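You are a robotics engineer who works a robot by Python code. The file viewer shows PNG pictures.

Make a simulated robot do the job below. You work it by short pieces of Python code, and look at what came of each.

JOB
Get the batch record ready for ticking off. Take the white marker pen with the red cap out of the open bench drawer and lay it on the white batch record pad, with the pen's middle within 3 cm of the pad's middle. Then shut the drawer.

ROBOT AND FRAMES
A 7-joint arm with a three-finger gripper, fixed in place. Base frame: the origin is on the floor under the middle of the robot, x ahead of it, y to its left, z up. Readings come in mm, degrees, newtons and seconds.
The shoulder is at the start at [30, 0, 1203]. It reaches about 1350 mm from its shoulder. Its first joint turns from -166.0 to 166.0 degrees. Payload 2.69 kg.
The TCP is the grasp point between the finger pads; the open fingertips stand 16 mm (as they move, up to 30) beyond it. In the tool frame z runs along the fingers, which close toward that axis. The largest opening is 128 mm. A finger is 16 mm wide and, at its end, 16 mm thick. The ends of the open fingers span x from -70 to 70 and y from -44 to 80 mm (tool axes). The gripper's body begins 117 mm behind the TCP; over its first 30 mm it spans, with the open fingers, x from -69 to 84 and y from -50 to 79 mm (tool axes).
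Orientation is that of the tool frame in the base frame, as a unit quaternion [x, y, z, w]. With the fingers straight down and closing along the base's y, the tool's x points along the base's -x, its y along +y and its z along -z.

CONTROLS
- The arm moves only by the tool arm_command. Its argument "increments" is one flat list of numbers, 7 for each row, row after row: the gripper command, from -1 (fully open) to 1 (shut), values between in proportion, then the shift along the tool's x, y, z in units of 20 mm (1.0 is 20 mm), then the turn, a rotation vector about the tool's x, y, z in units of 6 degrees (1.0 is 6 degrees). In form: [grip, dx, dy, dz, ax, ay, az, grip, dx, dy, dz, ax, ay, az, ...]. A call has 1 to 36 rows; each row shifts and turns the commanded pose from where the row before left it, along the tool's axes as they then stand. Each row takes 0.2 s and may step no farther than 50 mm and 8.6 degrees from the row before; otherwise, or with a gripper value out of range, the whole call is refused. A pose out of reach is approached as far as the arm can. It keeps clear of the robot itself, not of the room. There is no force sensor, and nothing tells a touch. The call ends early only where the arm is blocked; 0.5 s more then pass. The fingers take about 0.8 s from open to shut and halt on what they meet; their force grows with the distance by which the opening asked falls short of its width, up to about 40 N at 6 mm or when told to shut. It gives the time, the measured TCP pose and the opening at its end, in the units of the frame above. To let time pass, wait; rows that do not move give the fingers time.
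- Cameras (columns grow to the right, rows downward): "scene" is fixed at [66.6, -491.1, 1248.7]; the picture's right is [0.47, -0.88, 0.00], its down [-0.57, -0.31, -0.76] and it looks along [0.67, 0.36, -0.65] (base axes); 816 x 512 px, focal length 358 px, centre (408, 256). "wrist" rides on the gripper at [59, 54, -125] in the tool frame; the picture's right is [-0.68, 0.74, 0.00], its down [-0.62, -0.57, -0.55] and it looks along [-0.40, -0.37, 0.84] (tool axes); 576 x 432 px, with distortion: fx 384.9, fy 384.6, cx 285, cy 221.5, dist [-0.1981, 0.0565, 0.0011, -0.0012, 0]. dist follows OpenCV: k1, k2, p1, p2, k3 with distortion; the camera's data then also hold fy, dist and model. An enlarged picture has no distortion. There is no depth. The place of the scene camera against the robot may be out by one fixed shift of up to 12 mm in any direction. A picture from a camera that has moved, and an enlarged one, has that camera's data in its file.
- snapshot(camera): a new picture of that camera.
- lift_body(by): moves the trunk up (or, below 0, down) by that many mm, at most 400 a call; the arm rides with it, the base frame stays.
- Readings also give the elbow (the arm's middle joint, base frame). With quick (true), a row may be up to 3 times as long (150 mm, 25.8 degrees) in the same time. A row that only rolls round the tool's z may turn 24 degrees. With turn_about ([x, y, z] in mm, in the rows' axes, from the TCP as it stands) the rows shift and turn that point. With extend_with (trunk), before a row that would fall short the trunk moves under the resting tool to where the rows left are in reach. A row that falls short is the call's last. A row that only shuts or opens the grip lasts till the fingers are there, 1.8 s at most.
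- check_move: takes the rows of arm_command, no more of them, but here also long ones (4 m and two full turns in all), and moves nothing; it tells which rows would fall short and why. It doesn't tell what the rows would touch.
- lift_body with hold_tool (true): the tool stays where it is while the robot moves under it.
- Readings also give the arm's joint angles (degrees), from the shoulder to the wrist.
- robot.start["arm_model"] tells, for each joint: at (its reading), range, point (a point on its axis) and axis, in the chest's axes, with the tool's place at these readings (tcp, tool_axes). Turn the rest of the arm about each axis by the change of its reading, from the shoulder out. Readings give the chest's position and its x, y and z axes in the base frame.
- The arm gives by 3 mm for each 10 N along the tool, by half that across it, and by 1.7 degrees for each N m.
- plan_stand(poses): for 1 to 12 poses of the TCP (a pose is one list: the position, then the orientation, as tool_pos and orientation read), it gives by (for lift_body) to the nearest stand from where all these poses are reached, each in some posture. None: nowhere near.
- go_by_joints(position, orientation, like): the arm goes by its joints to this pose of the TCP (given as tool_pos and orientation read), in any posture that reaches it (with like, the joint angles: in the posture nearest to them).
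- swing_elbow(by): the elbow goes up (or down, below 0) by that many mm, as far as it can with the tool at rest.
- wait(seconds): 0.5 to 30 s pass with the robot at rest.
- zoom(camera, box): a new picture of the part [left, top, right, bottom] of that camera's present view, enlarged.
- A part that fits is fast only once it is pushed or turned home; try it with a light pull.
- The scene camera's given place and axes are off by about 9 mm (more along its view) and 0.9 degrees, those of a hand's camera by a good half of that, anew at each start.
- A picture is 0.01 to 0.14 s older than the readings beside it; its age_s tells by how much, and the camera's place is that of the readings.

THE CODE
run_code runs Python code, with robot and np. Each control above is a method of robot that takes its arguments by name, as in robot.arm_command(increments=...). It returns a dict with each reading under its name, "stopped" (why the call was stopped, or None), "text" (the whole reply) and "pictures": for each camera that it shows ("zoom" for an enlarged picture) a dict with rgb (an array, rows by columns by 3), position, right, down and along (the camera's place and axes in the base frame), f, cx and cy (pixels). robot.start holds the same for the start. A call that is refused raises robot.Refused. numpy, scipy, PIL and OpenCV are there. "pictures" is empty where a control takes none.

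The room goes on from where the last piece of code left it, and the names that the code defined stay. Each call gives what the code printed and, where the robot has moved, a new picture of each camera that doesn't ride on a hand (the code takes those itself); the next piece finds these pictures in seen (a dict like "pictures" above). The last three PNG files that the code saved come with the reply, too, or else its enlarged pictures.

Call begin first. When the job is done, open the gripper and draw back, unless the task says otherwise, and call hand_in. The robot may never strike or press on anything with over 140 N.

Request:
begin()

```text
The code runs in /workdir/runs/start0.
time_s: 0.0
tool_pos: [324.4, -602.4, 1043.7]
orientation: [0.0, 1.0, 0.001, 0.0]
opening: 128.0
joint angles: [64.0, 11.6, 30.7, 91.7, 0.0, 46.0, -63.9]
elbow: [148.5, -247.4, 1643.9]
trunk travel left (down, up): [-150.0, 200.0]
chest position: [0.4, -0.5, 1202.5]
chest axes: [[1.0, -0.0001, 0.0], [0.0001, 1.0, 0.0001], [0.0, -0.0001, 1.0]]
at 0 s; pictures: scene
```

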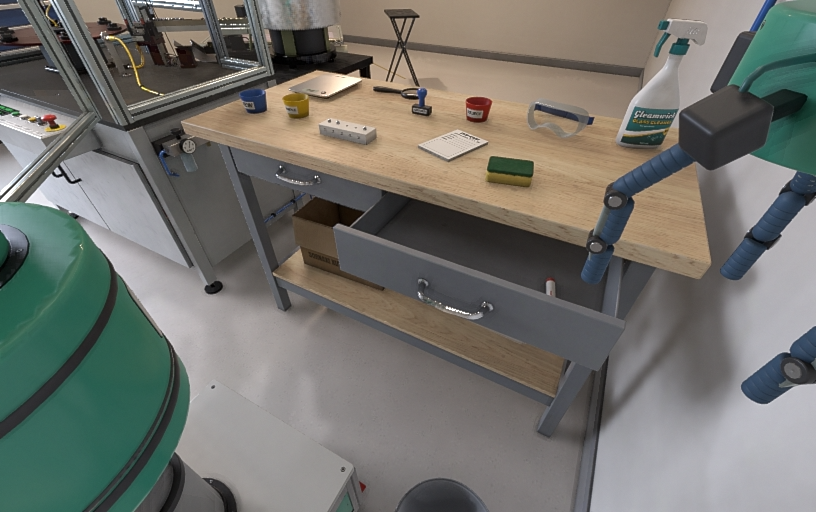

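```python
print(robot.start.keys())
print(robot.start['arm_model'])
print({k:{a:b for a,b in v.items() if a!='rgb'} for k,v in robot.start['pictures'].items()})
from PIL import Image
w=robot.snapshot(camera='wrist')
print(w['text'])
print({k:{a:b for a,b in v.items() if a!='rgb'} for k,v in w['pictures'].items()})
Image.fromarray(w['pictures']['wrist']['rgb']).save('w.png')
z=robot.zoom(camera='scene',box=[480,220,680,360]); Image.fromarray(z['pictures']['zoom']['rgb']).save('z1.png')
print({k:{a:b for a,b in v.items() if a!='rgb'} for k,v in z['pictures'].items()})
z=robot.zoom(camera='scene',box=[280,50,560,220]); Image.fromarray(z['pictures']['zoom']['rgb']).save('z2.png')
```

```text
dict_keys(['stopped', 'text', 'time_s', 'tool_pos', 'orientation', 'opening', 'joint angles', 'elbow', 'trunk travel left (down, up)', 'chest position', 'chest axes', 'pictures', 'arm_model'])
{'at': [63.95, 11.61, 30.74, 91.68, -0.01, 45.97, -63.94], 'range': [[-164.0, 164.0], [-84.0, 118.0], [-26.0, 95.0], [2.0, 147.0], [-164.0, 164.0], [-115.0, 115.0], [-172.0, 172.0]], 'point': [[29.9, 0.1, -177.7], [29.9, 0.1, 0.3], [54.3, -49.7, 270.2], [150.4, -246.4, 443.6], [215.5, -379.6, 362.8], [324.8, -603.1, 122.4], [324.8, -603.2, 52.4]], 'axis': [[0.0, -0.0001, -1.0], [0.8984, 0.4391, 0.0], [0.8984, 0.4391, 0.0], [0.8984, 0.4391, 0.0], [0.3157, -0.646, -0.695], [0.8984, 0.4392, -0.0001], [0.0, -0.0001, -1.0]], 'slides': [False, False, False, False, False, False, False], 'tcp': [324.8, -603.2, -157.6], 'tool_axes': [[-1.0, 0.0001, 0.0], [0.0001, 1.0, -0.0001], [0.0, -0.0001, -1.0]]}
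{'scene': {'position': array([  66.6, -491.1, 1248.7]), 'right': array([ 0.4722, -0.8815,  0.    ]), 'down': array([-0.5709, -0.3058, -0.762 ]), 'along': array([ 0.6717,  0.3598, -0.6476]), 'f': 358.0, 'cx': 408.0, 'cy': 256.0, 'age_s': 0.053}, 'wrist': {'position': array([ 265.7, -548.9, 1169.5]), 'right': array([ 0.678 ,  0.735 , -0.0012]), 'down': array([ 0.6147, -0.566 ,  0.5493]), 'along': array([ 0.4032, -0.3732, -0.8356]), 'f': 384.9, 'cx': 285.0, 'cy': 221.5, 'fy': 384.6, 'dist': array([-0.1981,  0.0565,  0.0011, -0.0012,  0.    ]), 'model': 'radial', 'age_s': 0.033}}
taken
{'wrist': {'position': array([ 265.7, -548.9, 1169.5]), 'right': array([ 0.678 ,  0.735 , -0.0012]), 'down': array([ 0.6147, -0.566 ,  0.5493]), 'along': array([ 0.4032, -0.3732, -0.8356]), 'f': 384.9, 'cx': 285.0, 'cy': 221.5, 'fy': 384.6, 'dist': array([-0.1981,  0.0565,  0.0011, -0.0012,  0.    ]), 'model': 'radial', 'age_s': 0.033}}
{'zoom': {'position': array([  66.6, -491.1, 1248.7]), 'right': array([ 0.4722, -0.8815,  0.    ]), 'down': array([-0.5709, -0.3058, -0.762 ]), 'along': array([ 0.6717,  0.3598, -0.6476]), 'f': 1309.2, 'cx': -221.0, 'cy': 131.7, 'age_s': 0.053}}
at 0 s; pictures: w.png, z1.png, z2.png
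```

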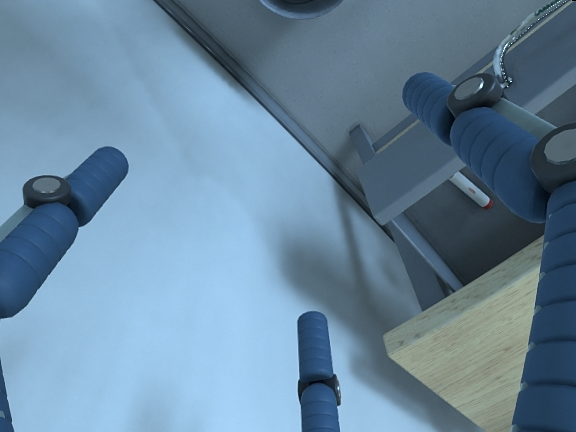

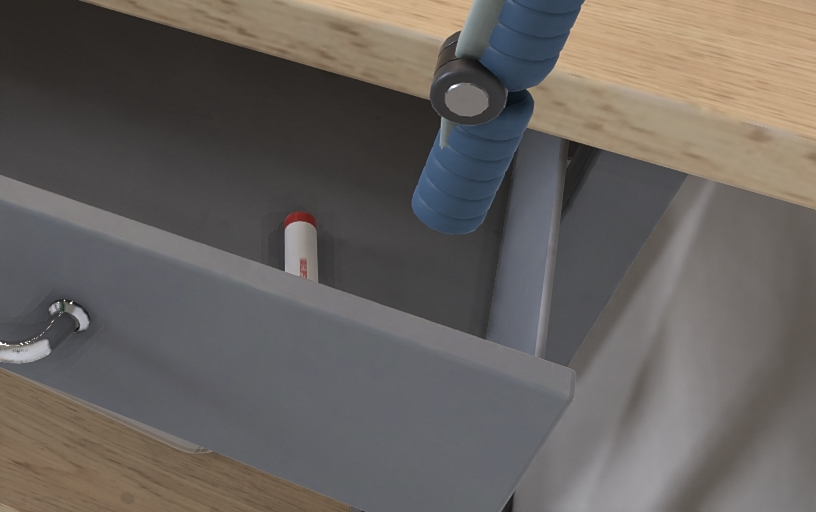

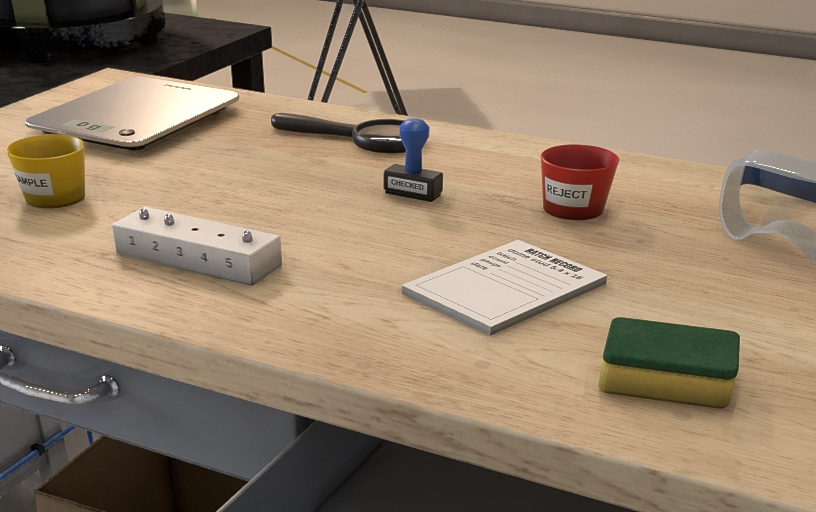

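```python
import cv2
from scipy.spatial.transform import Rotation as Rot
np.set_printoptions(precision=1,suppress=True)
def ray(p,u,v):
    if 'dist' in p and p['dist'] is not None:
        K=np.array([[p['f'],0,p['cx']],[0,p.get('fy',p['f']),p['cy']],[0,0,1]])
        x,y=cv2.undistortPointsIter(np.array([[[u,v]]],float),K,np.array(p['dist']),None,None,(3,100,1e-9))[0,0]
    else:
        x=(u-p['cx'])/p['f'];y=(v-p['cy'])/p['f']
    d=x*np.array(p['right'])+y*np.array(p['down'])+np.array(p['along'])
    return np.array(p['position'],float),d/np.linalg.norm(d)
def tri(*obs):
    A=np.zeros((3,3));b=np.zeros(3);rs=[]
    for p,u,v in obs:
        o,d=ray(p,u,v);M=np.eye(3)-np.outer(d,d);A+=M;b+=M@o;rs.append((o,M))
    X=np.linalg.solve(A,b)
    return X,np.array([np.linalg.norm(M@(X-o)) for o,M in rs])
def onz(p,u,v,z):
    o,d=ray(p,u,v);return o+d*(z-o[2])/d[2]
def proj(p,X):
    X=np.array(X,float)-p['position']
    c=np.array([X@p['right'],X@p['down'],X@p['along']])
    K=np.array([[p['f'],0,p['cx']],[0,p.get('fy',p['f']),p['cy']],[0,0,1]])
    return cv2.projectPoints(c[None],np.zeros(3),np.zeros(3),K,np.array(p.get('dist',np.zeros(5)),float))[0][0,0]
S0=robot.start['pictures']['scene'];W0=w['pictures']['wrist']
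print('pen red',tri((S0,550.5,279),(W0,490,204)))
print('bench corner top',tri((S0,711,263),(W0,388,353)))
print('bench corner bottom',tri((S0,701,279),(W0,383,335)))
print('drawer front top right',tri((S0,625,322),(W0,380,224)))
print('drawer front bottom right',tri((S0,599,371),(W0,359,168)))
print('leg foot',tri((S0,545,433),(W0,356,127)))
Image.fromarray(W0['rgb']).resize((1152,864),Image.LANCZOS).save('w.png')
Image.fromarray(S0['rgb']).resize((1632,1024),Image.LANCZOS).save('s.png')
```

```text
pen red (array([ 613.4, -507.4,  780.1]), array([10.2, 10.2]))
bench corner top (array([ 520.5, -662.1,  966.5]), array([3.4, 3.4]))
bench corner bottom (array([ 549.9, -675.3,  920.6]), array([4.1, 4.1]))
drawer front top right (array([ 469.7, -608.7,  876. ]), array([8.2, 8.2]))
drawer front bottom right (array([ 463.1, -609. ,  769.7]), array([5.9, 5.9]))
leg foot (array([ 628.3, -628. ,  236.7]), array([9.9, 9.9]))
at 0 s; pictures: w.png, s.png
```

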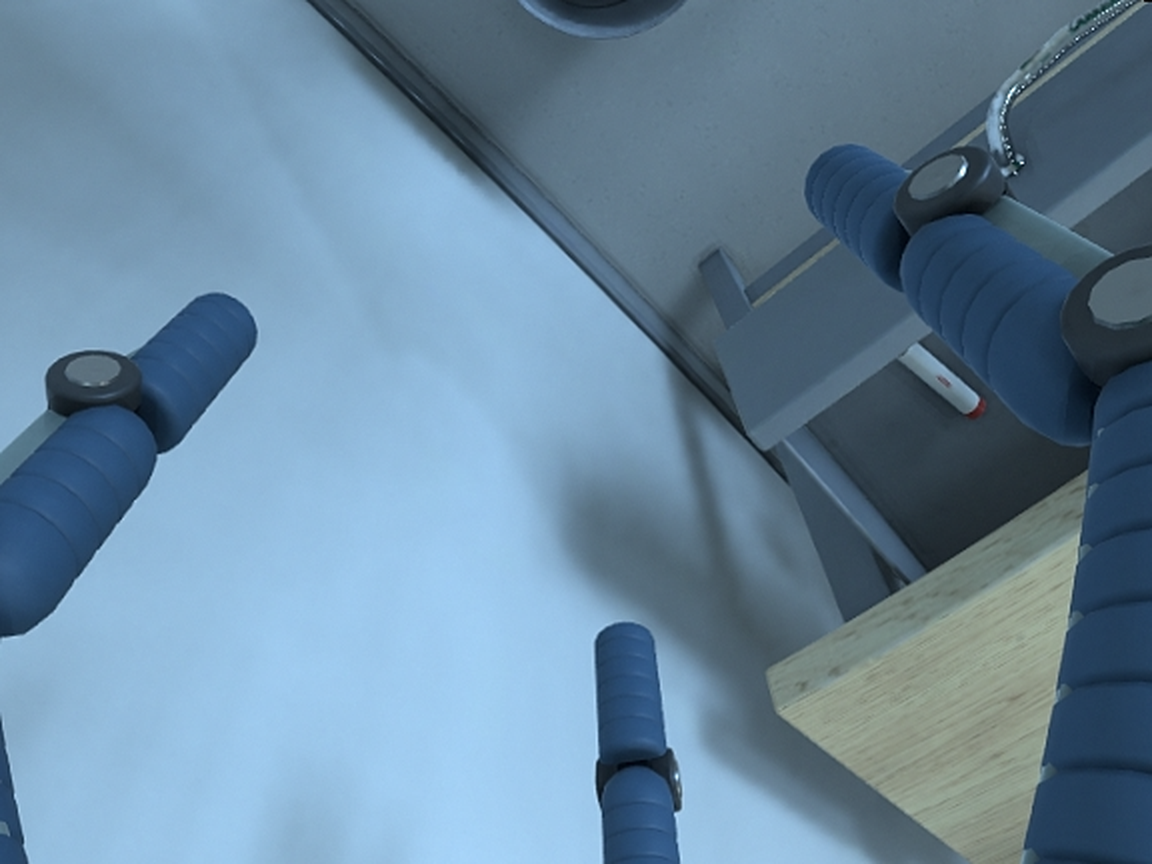

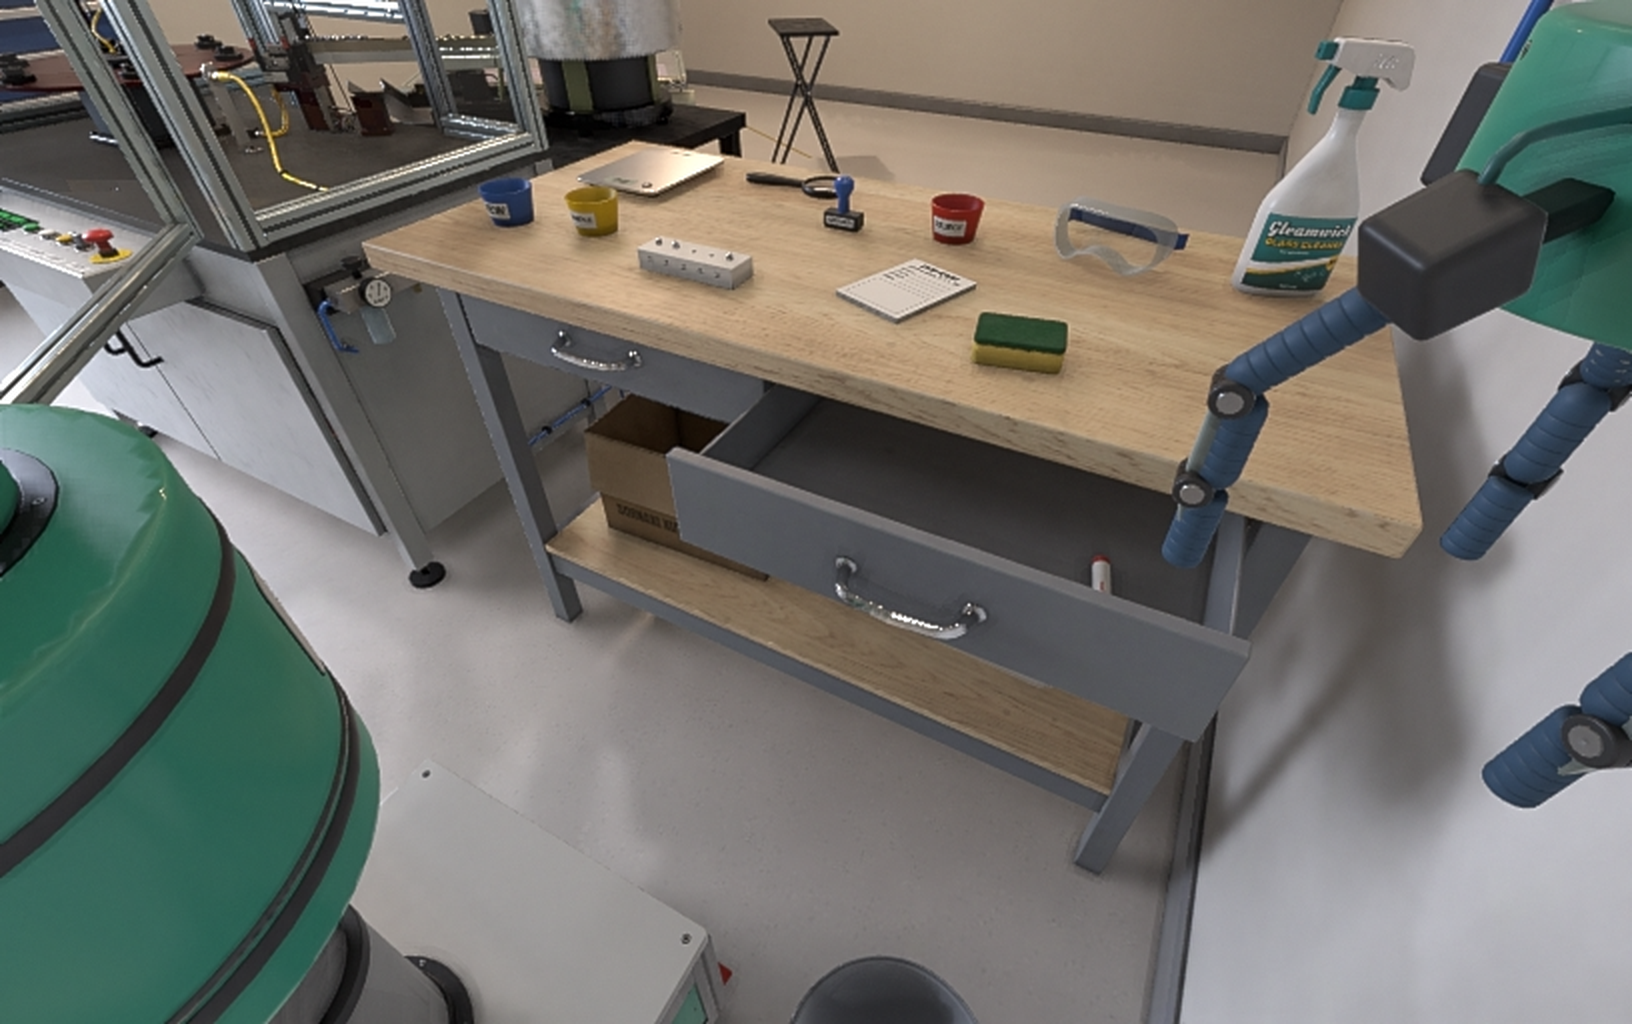

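```python
state={'r':robot.start,'g':-1.0}
def pose():
    r=state['r'];return np.array(r['tool_pos'],float),Rot.from_quat(r['orientation'])
def rows_to(p1,R1=None,g=None,step=30,astep=6,p0=None,R0=None):
    if p0 is None: p0,R0=pose()
    if R1 is None: R1=R0
    if g is None: g=state['g']
    p1=np.array(p1,float)
    rv=(R0.inv()*R1).as_rotvec()
    n=int(max(1,np.ceil(np.linalg.norm(p1-p0)/step),np.ceil(np.degrees(np.linalg.norm(rv))/astep)))
    rows=[];R=R0
    for i in range(n):
        d=R.inv().apply((p1-p0)/n)/20
        rows.append([g,*d,*(np.degrees(rv/n)/6)])
        R=R*Rot.from_rotvec(rv/n)
    return rows
def show(r):
    print('t',r.get('time_s'),'pos',r['tool_pos'],'q',r['orientation'],'open',r['opening'],'J',r['joint angles'],'elbow',r['elbow'],'stopped',r['stopped'])
def run(rows,**kw):
    for i in range(0,len(rows),36):
        r=robot.arm_command(increments=[float(x) for row in rows[i:i+36] for x in row],**kw)
        state['r']=r;state['g']=rows[min(i+35,len(rows)-1)][0]
        if r['stopped']: print(r['text']);break
    show(r);return r
def move(p1,R1=None,g=None,step=30,astep=6,**kw):
    return run(rows_to(p1,R1,g,step,astep),**kw)
def check(p1,R1=None):
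    rows=rows_to(p1,R1,step=45,astep=8)
    print(robot.check_move(increments=[float(x) for row in rows for x in row])['text'])
def snap(name=None,cam='wrist',scale=2):
    p=robot.snapshot(camera=cam)['pictures'][cam]
    if name:
        im=Image.fromarray(p['rgb']);im.resize((im.width*scale,im.height*scale),Image.LANCZOS).save(name)
    return p
def zoom(cam,box,name):
    p=robot.zoom(camera=cam,box=[int(b) for b in box])['pictures']['zoom'];Image.fromarray(p['rgb']).save(name);return p
RD=Rot.from_quat([0,1,0,0])
def Rz(a): return Rot.from_euler('z',a,degrees=True)
for z in (850,900):
  print(z,[onz(S0,u,v,z) for u,v in [(711,263),(181,123),(453,145),(645,145),(510,180)]])
check([350,-380,1100],RD)
r=move([350,-380,1100],RD)
W1=snap('w1.png')
```

```text
850 [array([ 704.6, -727.2,  850. ]), array([705.8, 638.1, 850. ]), array([ 946.8, -157.9,  850. ]), array([1192.2, -616.1,  850. ]), array([ 827.7, -348.7,  850. ])]
900 [array([ 624.6, -697.6,  900. ]), array([625.6, 496.5, 900. ]), array([ 836.4, -199.6,  900. ]), array([1051.1, -600.4,  900. ]), array([ 732.3, -366.5,  900. ])]
every row is in reach
t 2.1 pos [351.1, -381.3, 1099.5] q [0.0, 1.0, -0.003, -0.001] open 128.0 J [49.8, -9.0, 32.4, 112.0, -0.4, 44.4, -49.5] elbow [99.9, -83.9, 1710.5] stopped None
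at 2 s; pictures: scene, w1.png
```

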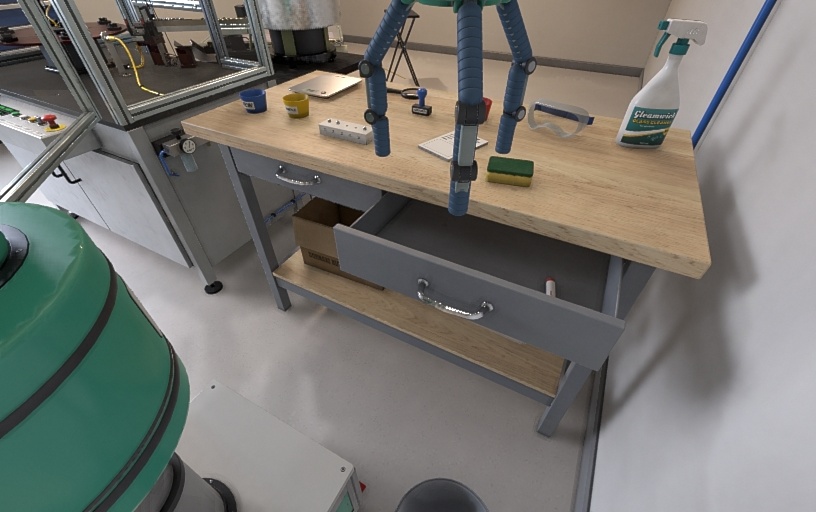

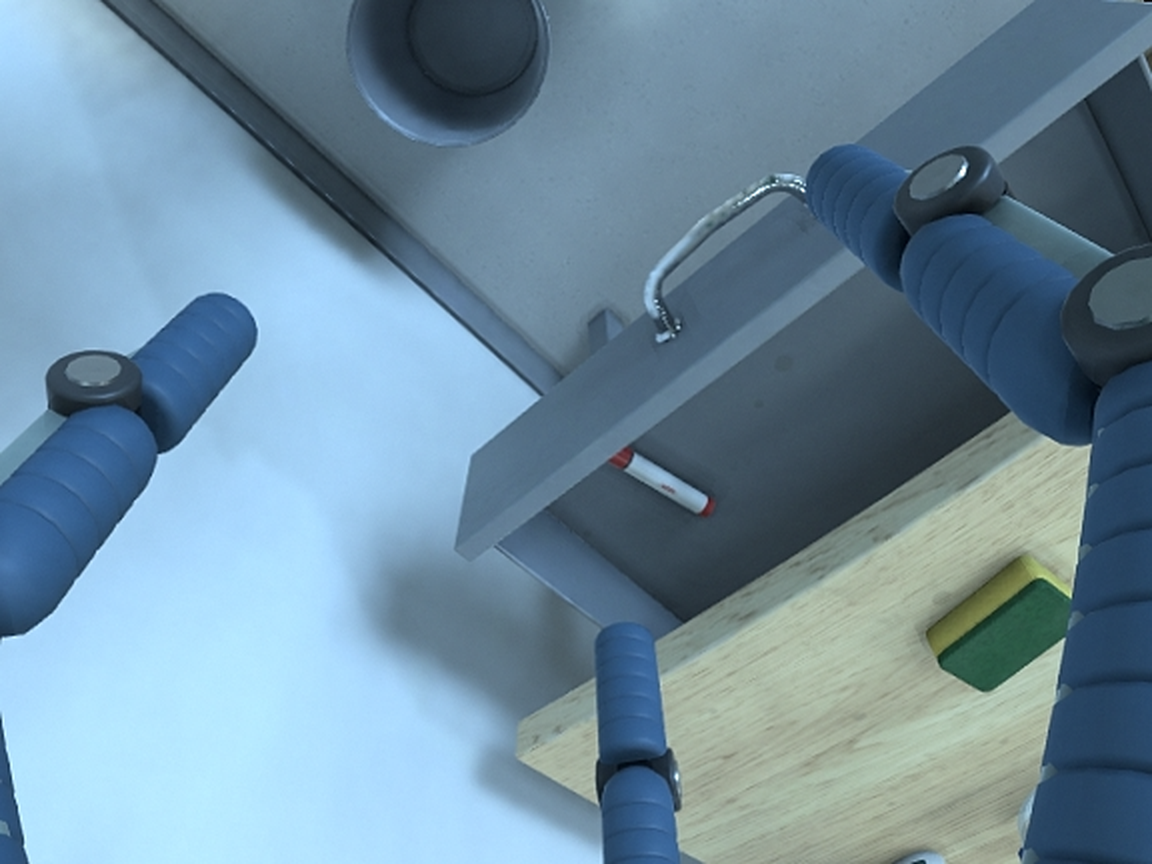

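```python
print('pen red end',tri((W1,711/2,507/2),(W0,490,204)))
print('bench corner top',tri((W1,518/2,756/2),(W0,388,355)), tri((W1,518/2,756/2),(S0,711,263)))
print('bench corner bottom',tri((W1,518/2,722/2),(W0,383,335)))
print('drawer front top right outer',tri((W1,455/2,548/2),(W0,374,221)))
print('drawer front bottom right',tri((W1,471/2,455/2),(W0,359,168)))
print('leg foot',tri((W1,605/2,310/2),(W0,358,125)))
r=move([520,-400,1100],RD)
W2=snap('w2.png')
```

```text
pen red end (array([ 664.4, -511.4,  714.8]), array([0.3, 0.3]))
bench corner top (array([ 667.1, -732.7,  854.9]), array([0.1, 0.1])) (array([ 638.1, -701.5,  887.6]), array([3.7, 3.7]))
bench corner bottom (array([ 663. , -731. ,  823.6]), array([0., 0.]))
drawer front top right outer (array([ 501.9, -633.4,  813.2]), array([2.3, 2.3]))
drawer front bottom right (array([ 492.3, -624.8,  709.7]), array([0.7, 0.7]))
leg foot (array([ 727.7, -653.8,  -25.7]), array([0.6, 0.6]))
t 3.8 pos [519.9, -399.6, 1101.5] q [-0.001, 1.0, 0.001, -0.003] open 128.0 J [39.2, 5.2, 29.4, 96.0, 0.0, 49.8, -39.2] elbow [198.6, -137.0, 1679.5] stopped None
at 4 s; pictures: scene, w2.png
```

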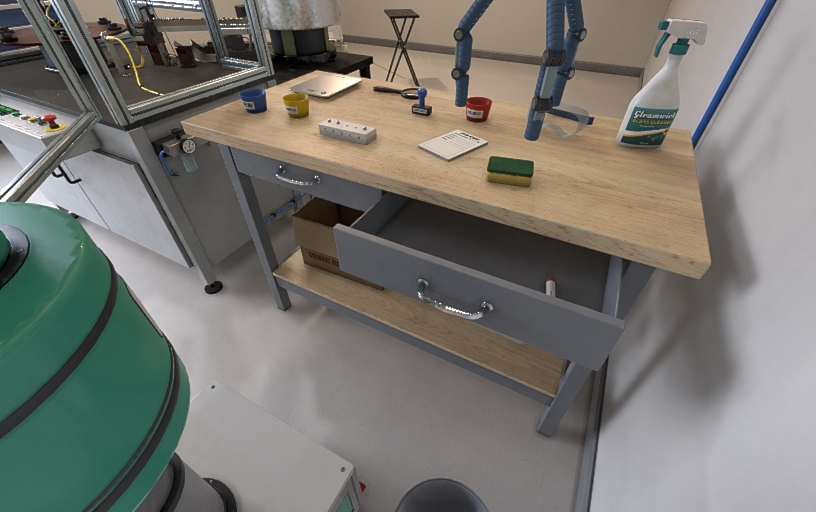

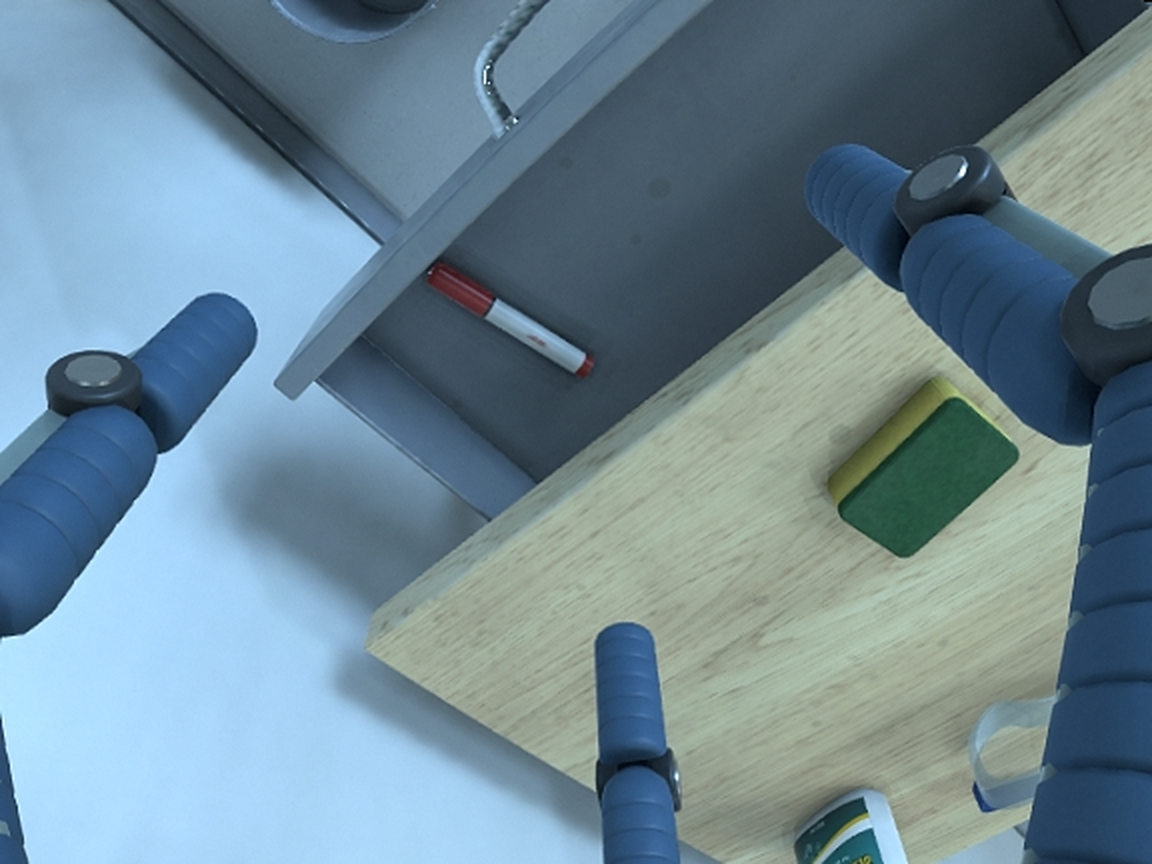

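```python
print('pen red end',tri((W1,711/2,507/2),(W0,490,204),(W2,587/2,367/2)),tri((W1,711/2,507/2),(W2,587/2,367/2)))
print('cap joint',tri((W1,629/2,461/2),(W2,491/2,308/2)))
print('bench corner top',tri((W1,518/2,756/2),(W0,388,355),(W2,367/2,649/2)),tri((W1,518/2,756/2),(W2,367/2,649/2)))
print('drawer front top right outer',tri((W1,455/2,548/2),(W2,275/2,382/2)))
print('drawer front top right inner',tri((W1,470/2,561/2),(W2,293/2,400/2)))
print('sponge',tri((W1,986/2,690/2),(W2,905/2,556/2)))
Z2=zoom('wrist',[120,90,340,255],'z2.png')
r=move([600,-150,1100],RD)
W3=snap('w3.png')
```

```text
pen red end (array([ 662.1, -511.9,  718. ]), array([1.7, 0.2, 1.9])) (array([ 662.8, -512.5,  716.8]), array([1.8, 1.8]))
cap joint (array([ 581.7, -533.3,  713.6]), array([0.6, 0.6]))
bench corner top (array([ 667.3, -733.2,  855.6]), array([1. , 0.9, 1.8])) (array([ 669.1, -735.9,  853.7]), array([1.3, 1.3]))
drawer front top right outer (array([ 498.3, -630.3,  815.4]), array([0.1, 0.1]))
drawer front top right inner (array([ 514.4, -632.4,  814.6]), array([0.4, 0.4]))
sponge (array([ 826.7, -399.9,  883.1]), array([0.5, 0.5]))
t 6.0 pos [597.7, -151.6, 1099.3] q [0.0, 1.0, -0.001, 0.001] open 128.0 J [14.7, 0.3, 30.7, 101.6, -0.1, 47.2, -14.6] elbow [205.0, -48.0, 1692.3] stopped None
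at 6 s; pictures: scene, z2.png, w3.png
```

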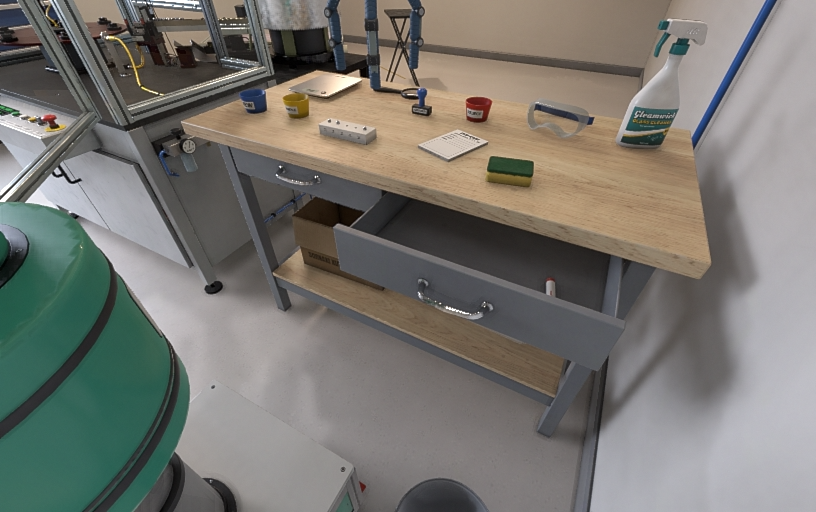

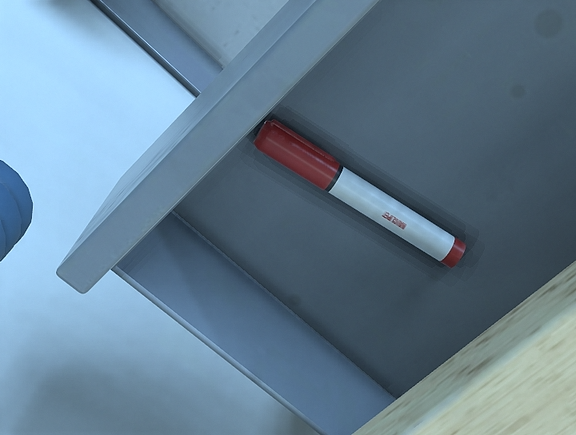

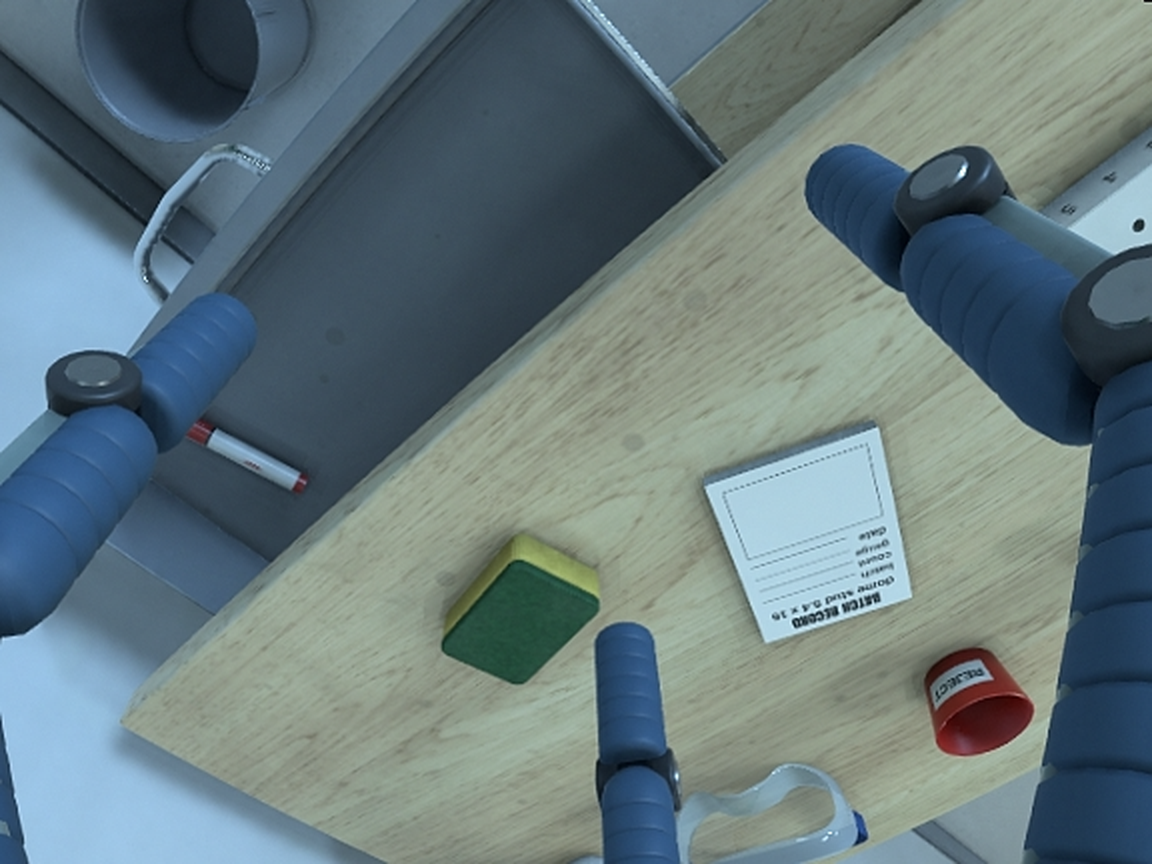

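```python
views=[]
def rec(name=None):
    p=snap(name);pp,RR=pose();views.append((p,pp,RR));return p
rec()
def Ry(a): return Rot.from_euler('y',a,degrees=True)
def Rx(a): return Rot.from_euler('x',a,degrees=True)
for P,Rr in [([740,-170,1060],Rz(45)*RD),([760,-230,1060],Rz(90)*RD),([760,-170,1060],Rz(45)*RD),([740,-120,1060],Ry(-20)*Rz(0)*RD),([780,-130,1060],Rx(15)*Rz(-45)*RD)]:
    r=move(P,Rr); robot.wait(seconds=0.5); state['r']=robot.wait(seconds=0.5)
    rec()
im=np.vstack([np.hstack([v[0]['rgb'] for v in views[:3]]),np.hstack([v[0]['rgb'] for v in views[3:6]])])
Image.fromarray(im).save('m.png')
```

```text
t 8.1 pos [741.2, -170.1, 1062.6] q [-0.384, 0.923, 0.002, 0.002] open 128.0 J [13.5, 17.3, 27.8, 84.1, 0.4, 50.9, -58.9] elbow [331.5, -70.8, 1629.7] stopped None
t 11.1 pos [759.5, -231.8, 1059.7] q [0.707, -0.707, 0.0, -0.001] open 128.0 J [17.6, 21.0, 26.6, 79.8, 0.3, 52.5, -107.8] elbow [345.0, -100.5, 1615.9] stopped None
t 14.1 pos [759.4, -167.7, 1059.4] q [-0.381, 0.925, -0.002, 0.0] open 128.0 J [12.8, 19.2, 27.3, 81.8, -0.4, 51.6, -57.5] elbow [343.4, -70.3, 1619.0] stopped None
t 17.5 pos [740.9, -121.3, 1059.3] q [0.003, 0.985, 0.002, 0.175] open 128.0 J [11.2, 6.2, 33.9, 96.0, 9.7, 24.5, -19.2] elbow [267.0, -49.2, 1660.4] stopped None
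t 20.9 pos [781.4, -128.6, 1060.2] q [0.38, 0.916, 0.119, -0.052] open 128.0 J [15.0, 23.9, 24.2, 79.4, 17.1, 57.9, 20.3] elbow [365.4, -90.3, 1602.9] stopped None
at 22 s; pictures: scene, m.png
```

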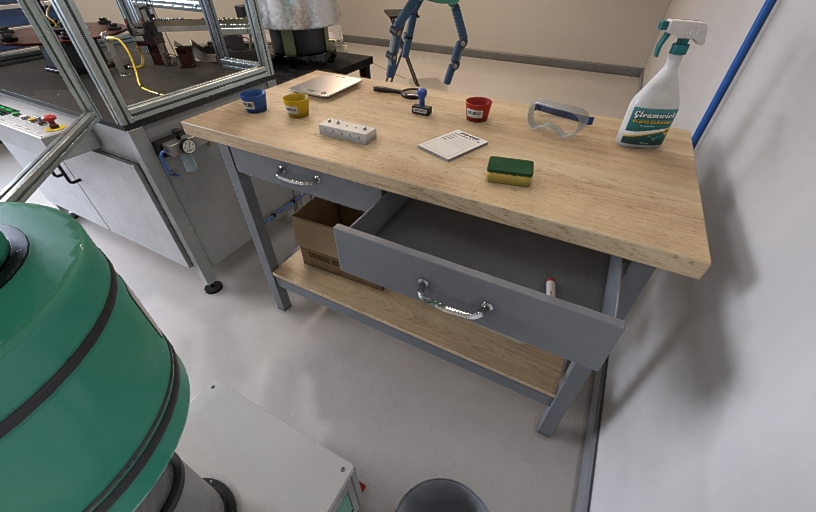

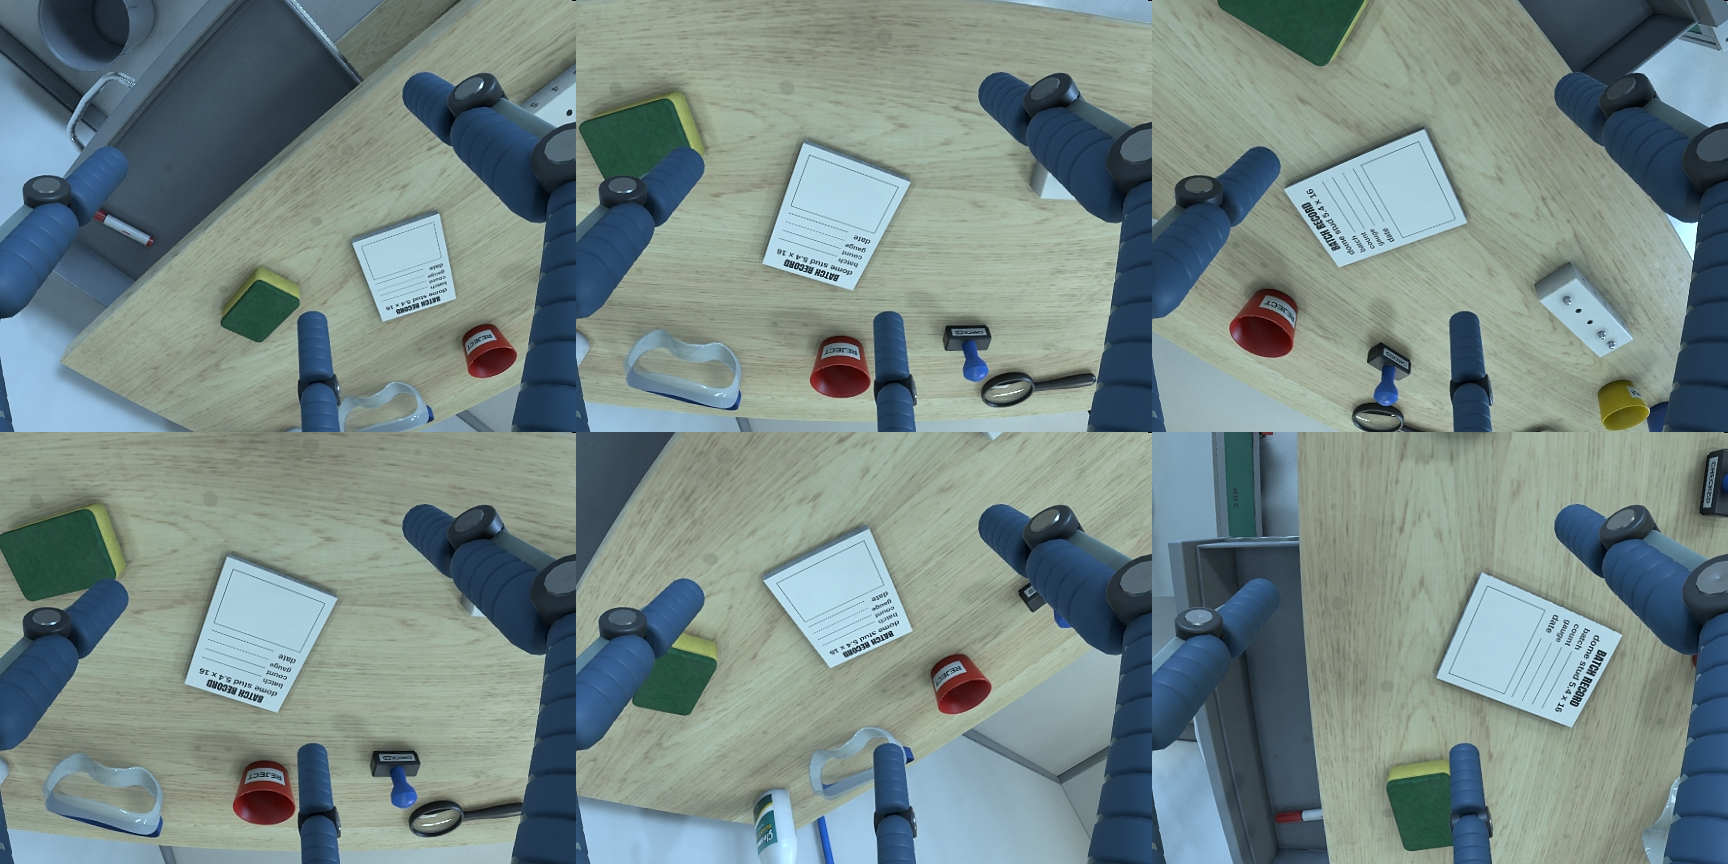

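```python
from scipy.optimize import least_squares
allv=[W0,W1,W2]+[v[0] for v in views]
sift=cv2.SIFT_create(contrastThreshold=0.01)
med=np.std(np.stack([cv2.GaussianBlur(p['rgb'],(0,0),1).astype(float) for p in allv]),axis=0).mean(2)
mask=(cv2.dilate((med<14).astype(np.uint8),np.ones((11,11)))==0).astype(np.uint8)*255
F=[]
for p in allv:
    g=cv2.cvtColor(p['rgb'],cv2.COLOR_RGB2GRAY)
    k,d=sift.detectAndCompute(g,mask);F.append((np.array([q.pt for q in k]),d))
M=[]
bf=cv2.BFMatcher()
for i in range(len(allv)):
    for j in range(i+1,len(allv)):
        ms=[m for m,n in bf.knnMatch(F[i][1],F[j][1],k=2) if m.distance<0.7*n.distance]
        c=0
        for m in ms:
            a=F[i][0][m.queryIdx];b=F[j][0][m.trainIdx]
            X,e=tri((allv[i],*a),(allv[j],*b))
            if e.max()<6 and 650<X[2]<950 and 400<X[0]<1300: M.append((i,j,a,b,X));c+=1
        print((i,j,c),end=' ')
def camR(p): return np.array([p['right'],p['down'],p['along']]).T
def nrm(p,uv):
    o,d=ray(p,*uv);return np.linalg.solve(camR(p),d)
I=np.array([m[0] for m in M]);J=np.array([m[1] for m in M])
A=np.array([nrm(allv[m[0]],m[2]) for m in M]);B=np.array([nrm(allv[m[1]],m[3]) for m in M])
n=len(allv)
def cams(x):
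    Rs=[];Ps=[]
    for i,p in enumerate(allv):
        e=x[6+6*i:12+6*i]
        R=camR(p)
        Rs.append(Rot.from_rotvec(np.radians(e[3:])).as_matrix()@R@Rot.from_rotvec(np.radians(x[3:6])).as_matrix())
        Ps.append(p['position']+R@x[:3]+e[:3])
    return np.array(Rs),np.array(Ps)
def res(x):
    Rs,Ps=cams(x)
    a=np.einsum('nij,nj->ni',Rs[I],A);b=np.einsum('nij,nj->ni',Rs[J],B);t=Ps[J]-Ps[I]
    t/=np.linalg.norm(t,axis=1)[:,None]
    e=np.einsum('ni,ni->n',np.cross(a,b),t)/np.sqrt((np.cross(a,t)**2).sum(1)+(np.cross(b,t)**2).sum(1))*385/0.4
    e=np.sign(e)*np.sqrt(2*np.log1p(e*e/2))
    return np.r_[e,x[:3]/4,x[3:6]/0.4,(x[6:].reshape(n,6)/[.5,.5,.5,.12,.12,.12]).ravel()]
s=least_squares(res,np.zeros(6+6*n))
np.set_printoptions(precision=2,suppress=True)
print('\n',s.x[:6],np.sqrt(np.diag(np.linalg.inv(s.jac.T@s.jac)))[:6]);print(s.x[6:].reshape(n,6));print(np.median(abs(s.fun[:len(M)])))
```

```text
(0, 1, 11) (0, 2, 5) (0, 3, 0) (0, 4, 0) (0, 5, 0) (0, 6, 0) (0, 7, 0) (0, 8, 0) (1, 2, 38) (1, 3, 4) (1, 4, 0) (1, 5, 0) (1, 6, 0) (1, 7, 0) (1, 8, 0) (2, 3, 43) (2, 4, 14) (2, 5, 18) (2, 6, 11) (2, 7, 9) (2, 8, 16) (3, 4, 219) (3, 5, 109) (3, 6, 177) (3, 7, 245) (3, 8, 138) (4, 5, 344) (4, 6, 700) (4, 7, 368) (4, 8, 316) (5, 6, 345) (5, 7, 242) (5, 8, 271) (6, 7, 358) (6, 8, 310) (7, 8, 258) 
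 [ 2.97 -1.47 -3.86 -0.02 -0.19  0.56] [0.36 0.73 1.17 0.07 0.07 0.08]
[[-0.12  0.04 -0.04  0.01  0.05  0.01]
 [ 0.14 -0.03  0.11  0.01 -0.09 -0.03]
 [ 0.3  -0.29 -0.03 -0.09  0.1   0.03]
 [-0.17  0.58 -0.15 -0.11 -0.03 -0.05]
 [-0.39 -0.12  0.01 -0.02  0.05 -0.03]
 [ 0.38  0.54 -1.16 -0.03  0.12  0.02]
 [-0.2  -0.59 -0.2  -0.07 -0.02 -0.09]
 [-0.13  0.1   0.64  0.05 -0.07  0.08]
 [ 0.19 -0.22  0.83 -0.03 -0.08  0.  ]]
0.2912593220813643
at 22 s; pictures: none, as the robot has not moved
```

```python
CX=s.x[:6].copy()
def fix(p,e=None):
    q=dict(p);R=camR(p);R2=R@Rot.from_rotvec(np.radians(CX[3:6])).as_matrix();P=p['position']+R@CX[:3]
    if e is not None: R2=Rot.from_rotvec(np.radians(e[3:])).as_matrix()@R2;P=P+e[:3]
    q['position']=P;q['right'],q['down'],q['along']=R2.T;return q
V=[fix(p,s.x[6+6*i:12+6*i]) for i,p in enumerate(allv)]
np.set_printoptions(precision=1,suppress=True)
cs={3:[(352,243),(438.5,213.5),(456,298),(382.5,321)],4:[(227.5,143.5),(334,182),(277,290),(187,263)],5:[(271,130),(314,222),(187,266.5),(133,189)],6:[(228,123),(336,164),(277,280),(185,252)],7:[(187,146),(290,98),(336,199),(254,236)],8:[(285,245),(330,141),(470,202),(419,295)]}
pc=[]
for k in range(4):
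    X,e=tri(*[(V[i],*cs[i][k]) for i in cs]);print(X,e);pc.append(X)
pc=np.array(pc);PAD=pc.mean(0);print('pad',PAD,[np.linalg.norm(pc[k]-pc[k-1]) for k in range(4)])
print('pen red end',tri((V[1],711/2,507/2),(V[0],490,204),(V[2],587/2,367/2),(V[3],302/2,483/2)))
print('cap joint',tri((V[1],629/2,461/2),(V[2],491/2,308/2),(V[3],211/2,436/2)))
print('bench corner top',tri((V[1],518/2,756/2),(V[0],388,355),(V[2],367/2,649/2),(V[3],121/2,721/2)))
print('drawer front top right outer',tri((V[1],455/2,548/2),(V[2],275/2,382/2)))
print('drawer front top right inner',tri((V[1],470/2,561/2),(V[2],293/2,400/2)))
print('sponge',tri((V[1],986/2,690/2),(V[2],905/2,556/2)))
Xs=np.array([tri((V[m[0]],*m[2]),(V[m[1]],*m[3]))[0] for m in M if np.linalg.norm(V[m[0]]['position']-V[m[1]]['position'])>100])
h=np.histogram(Xs[:,2],bins=np.arange(840,880,1));print(list(zip(h[1],h[0])))
r=move([520,-330,1060],RD)
r=move([420,-380,980],RD)
G0=snap(None,'scene');Wg0=snap()
zoom('scene',[300,0,680,240],'g0.png')
```

```text
[ 786.9 -214.8  869.1] [0.9 0.7 1.1 1.3 1.5 0.4]
[ 822.5 -117.5  870.3] [0.8 0.8 0.6 1.6 1.7 1. ]
[ 961.9 -167.7  870.4] [0.3 0.4 0.5 0.5 0.7 0.6]
[ 924.2 -265.6  872. ] [0.6 0.2 0.7 1.  0.3 0.2]
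pad [ 873.9 -191.4  870.4] [np.float64(146.40047455009238), np.float64(103.64102298742634), np.float64(148.08448802154732), np.float64(104.89219078868247)]
pen red end (array([ 660.1, -509.7,  722.2]), array([1.4, 1. , 1.3, 1.4]))
cap joint (array([ 578.2, -528.6,  720.8]), array([0.4, 0.6, 0.9]))
bench corner top (array([ 662.1, -730. ,  860. ]), array([0.5, 0.2, 1.3, 0.8]))
drawer front top right outer (array([ 495.4, -625.4,  819.9]), array([0.3, 0.3]))
drawer front top right inner (array([ 511.3, -627.7,  819.1]), array([0., 0.]))
sponge (array([ 818.5, -398.6,  892.7]), array([0.2, 0.2]))
[(np.int64(840), np.int64(0)), (np.int64(841), np.int64(0)), (np.int64(842), np.int64(1)), (np.int64(843), np.int64(0)), (np.int64(844), np.int64(1)), (np.int64(845), np.int64(2)), (np.int64(846), np.int64(0)), (np.int64(847), np.int64(1)), (np.int64(848), np.int64(0)), (np.int64(849), np.int64(0)), (np.int64(850), np.int64(0)), (np.int64(851), np.int64(1)), (np.int64(852), np.int64(5)), (np.int64(853), np.int64(3)), (np.int64(854), np.int64(5)), (np.int64(855), np.int64(4)), (np.int64(856), np.int64(8)), (np.int64(857), np.int64(18)), (np.int64(858), np.int64(21)), (np.int64(859), np.int64(28)), (np.int64(860), np.int64(101)), (np.int64(861), np.int64(413)), (np.int64(862), np.int64(1658)), (np.int64(863), np.int64(823)), (np.int64(864), np.int64(189)), (np.int64(865), np.int64(77)), (np.int64(866), np.int64(33)), (np.int64(867), np.int64(26)), (np.int64(868), np.int64(29)), (np.int64(869), np.int64(60)), (np.int64(870), np.int64(122)), (np.int64(871), np.int64(81)), (np.int64(872), np.int64(36)), (np.int64(873), np.int64(10)), (np.int64(874), np.int64(8)), (np.int64(875), np.int64(7)), (np.int64(876), np.int64(7)), (np.int64(877), np.int64(1)), (np.int64(878), np.int64(4))]
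t 24.6 pos [519.2, -330.8, 1059.7] q [0.001, 1.0, 0.002, 0.001] open 128.0 J [34.2, 2.8, 32.0, 101.8, 0.4, 43.5, -34.3] elbow [198.1, -117.7, 1678.5] stopped None
t 26.2 pos [419.7, -380.7, 981.2] q [0.002, 1.0, -0.002, 0.0] open 128.0 J [44.2, 2.7, 37.3, 106.6, -0.3, 33.3, -43.8] elbow [191.4, -155.1, 1661.7] stopped None
at 26 s; pictures: scene, g0.png
```

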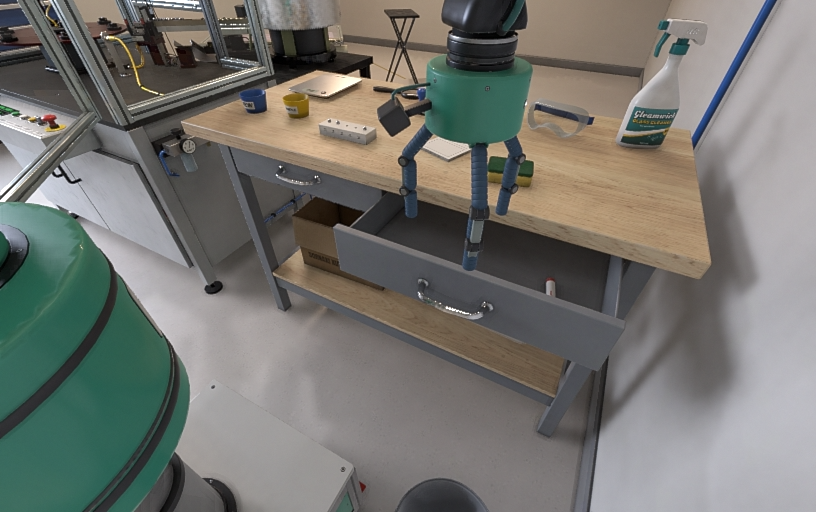

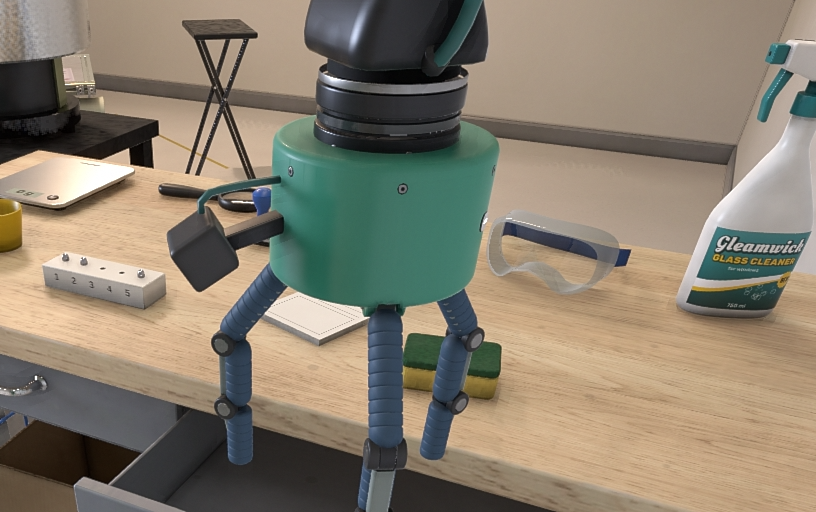

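```python
GS={};ims=[];wims=[]
for g in (-1,0.0,0.3,0.6,1.0):
    r=run([[g,0,0,0,0,0,0]]*3);robot.wait(seconds=0.5)
    r=robot.wait(seconds=0.5);print(g,r['opening'])
    zz=robot.zoom(camera='scene',box=[370,110,570,290])['pictures']['zoom'];ww=snap()
    GS[g]=(zz,ww,r['opening']);ims.append(zz['rgb']);wims.append(ww['rgb'])
print(ims[0].shape)
Image.fromarray(np.vstack([np.hstack(ims[:2]),np.hstack(ims[3:5])])).save('a.png')
Image.fromarray(np.vstack([np.hstack(wims[1:3]),np.hstack(wims[3:5])])).save('b.png')
```

```text
t 26.9 pos [419.8, -380.4, 981.5] q [0.002, 1.0, -0.003, 0.0] open 128.0 J [44.2, 2.7, 37.2, 106.6, -0.5, 33.3, -43.6] elbow [191.4, -155.1, 1661.7] stopped None
-1 128.0
t 29.5 pos [420.0, -380.6, 981.7] q [0.002, 1.0, -0.003, -0.001] open 63.7 J [44.2, 2.7, 37.2, 106.5, -0.5, 33.4, -43.6] elbow [191.4, -155.1, 1661.7] stopped None
0.0 63.7
t 31.8 pos [420.1, -380.6, 981.4] q [0.002, 1.0, -0.003, -0.001] open 44.4 J [44.2, 2.7, 37.2, 106.5, -0.5, 33.4, -43.6] elbow [191.4, -155.1, 1661.7] stopped None
0.3 44.4
t 33.9 pos [420.1, -380.6, 981.1] q [0.002, 1.0, -0.003, -0.001] open 25.5 J [44.2, 2.7, 37.2, 106.5, -0.5, 33.3, -43.6] elbow [192.7, -156.5, 1661.4] stopped None
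0.6 25.5
t 36.1 pos [419.3, -380.4, 980.9] q [0.002, 1.0, -0.003, -0.001] open 2.3 J [44.2, 2.7, 37.2, 106.5, -0.5, 33.4, -43.6] elbow [191.5, -155.2, 1657.7] stopped None
1.0 2.3
(512, 816, 3)
at 37 s; pictures: scene, a.png, b.png
```

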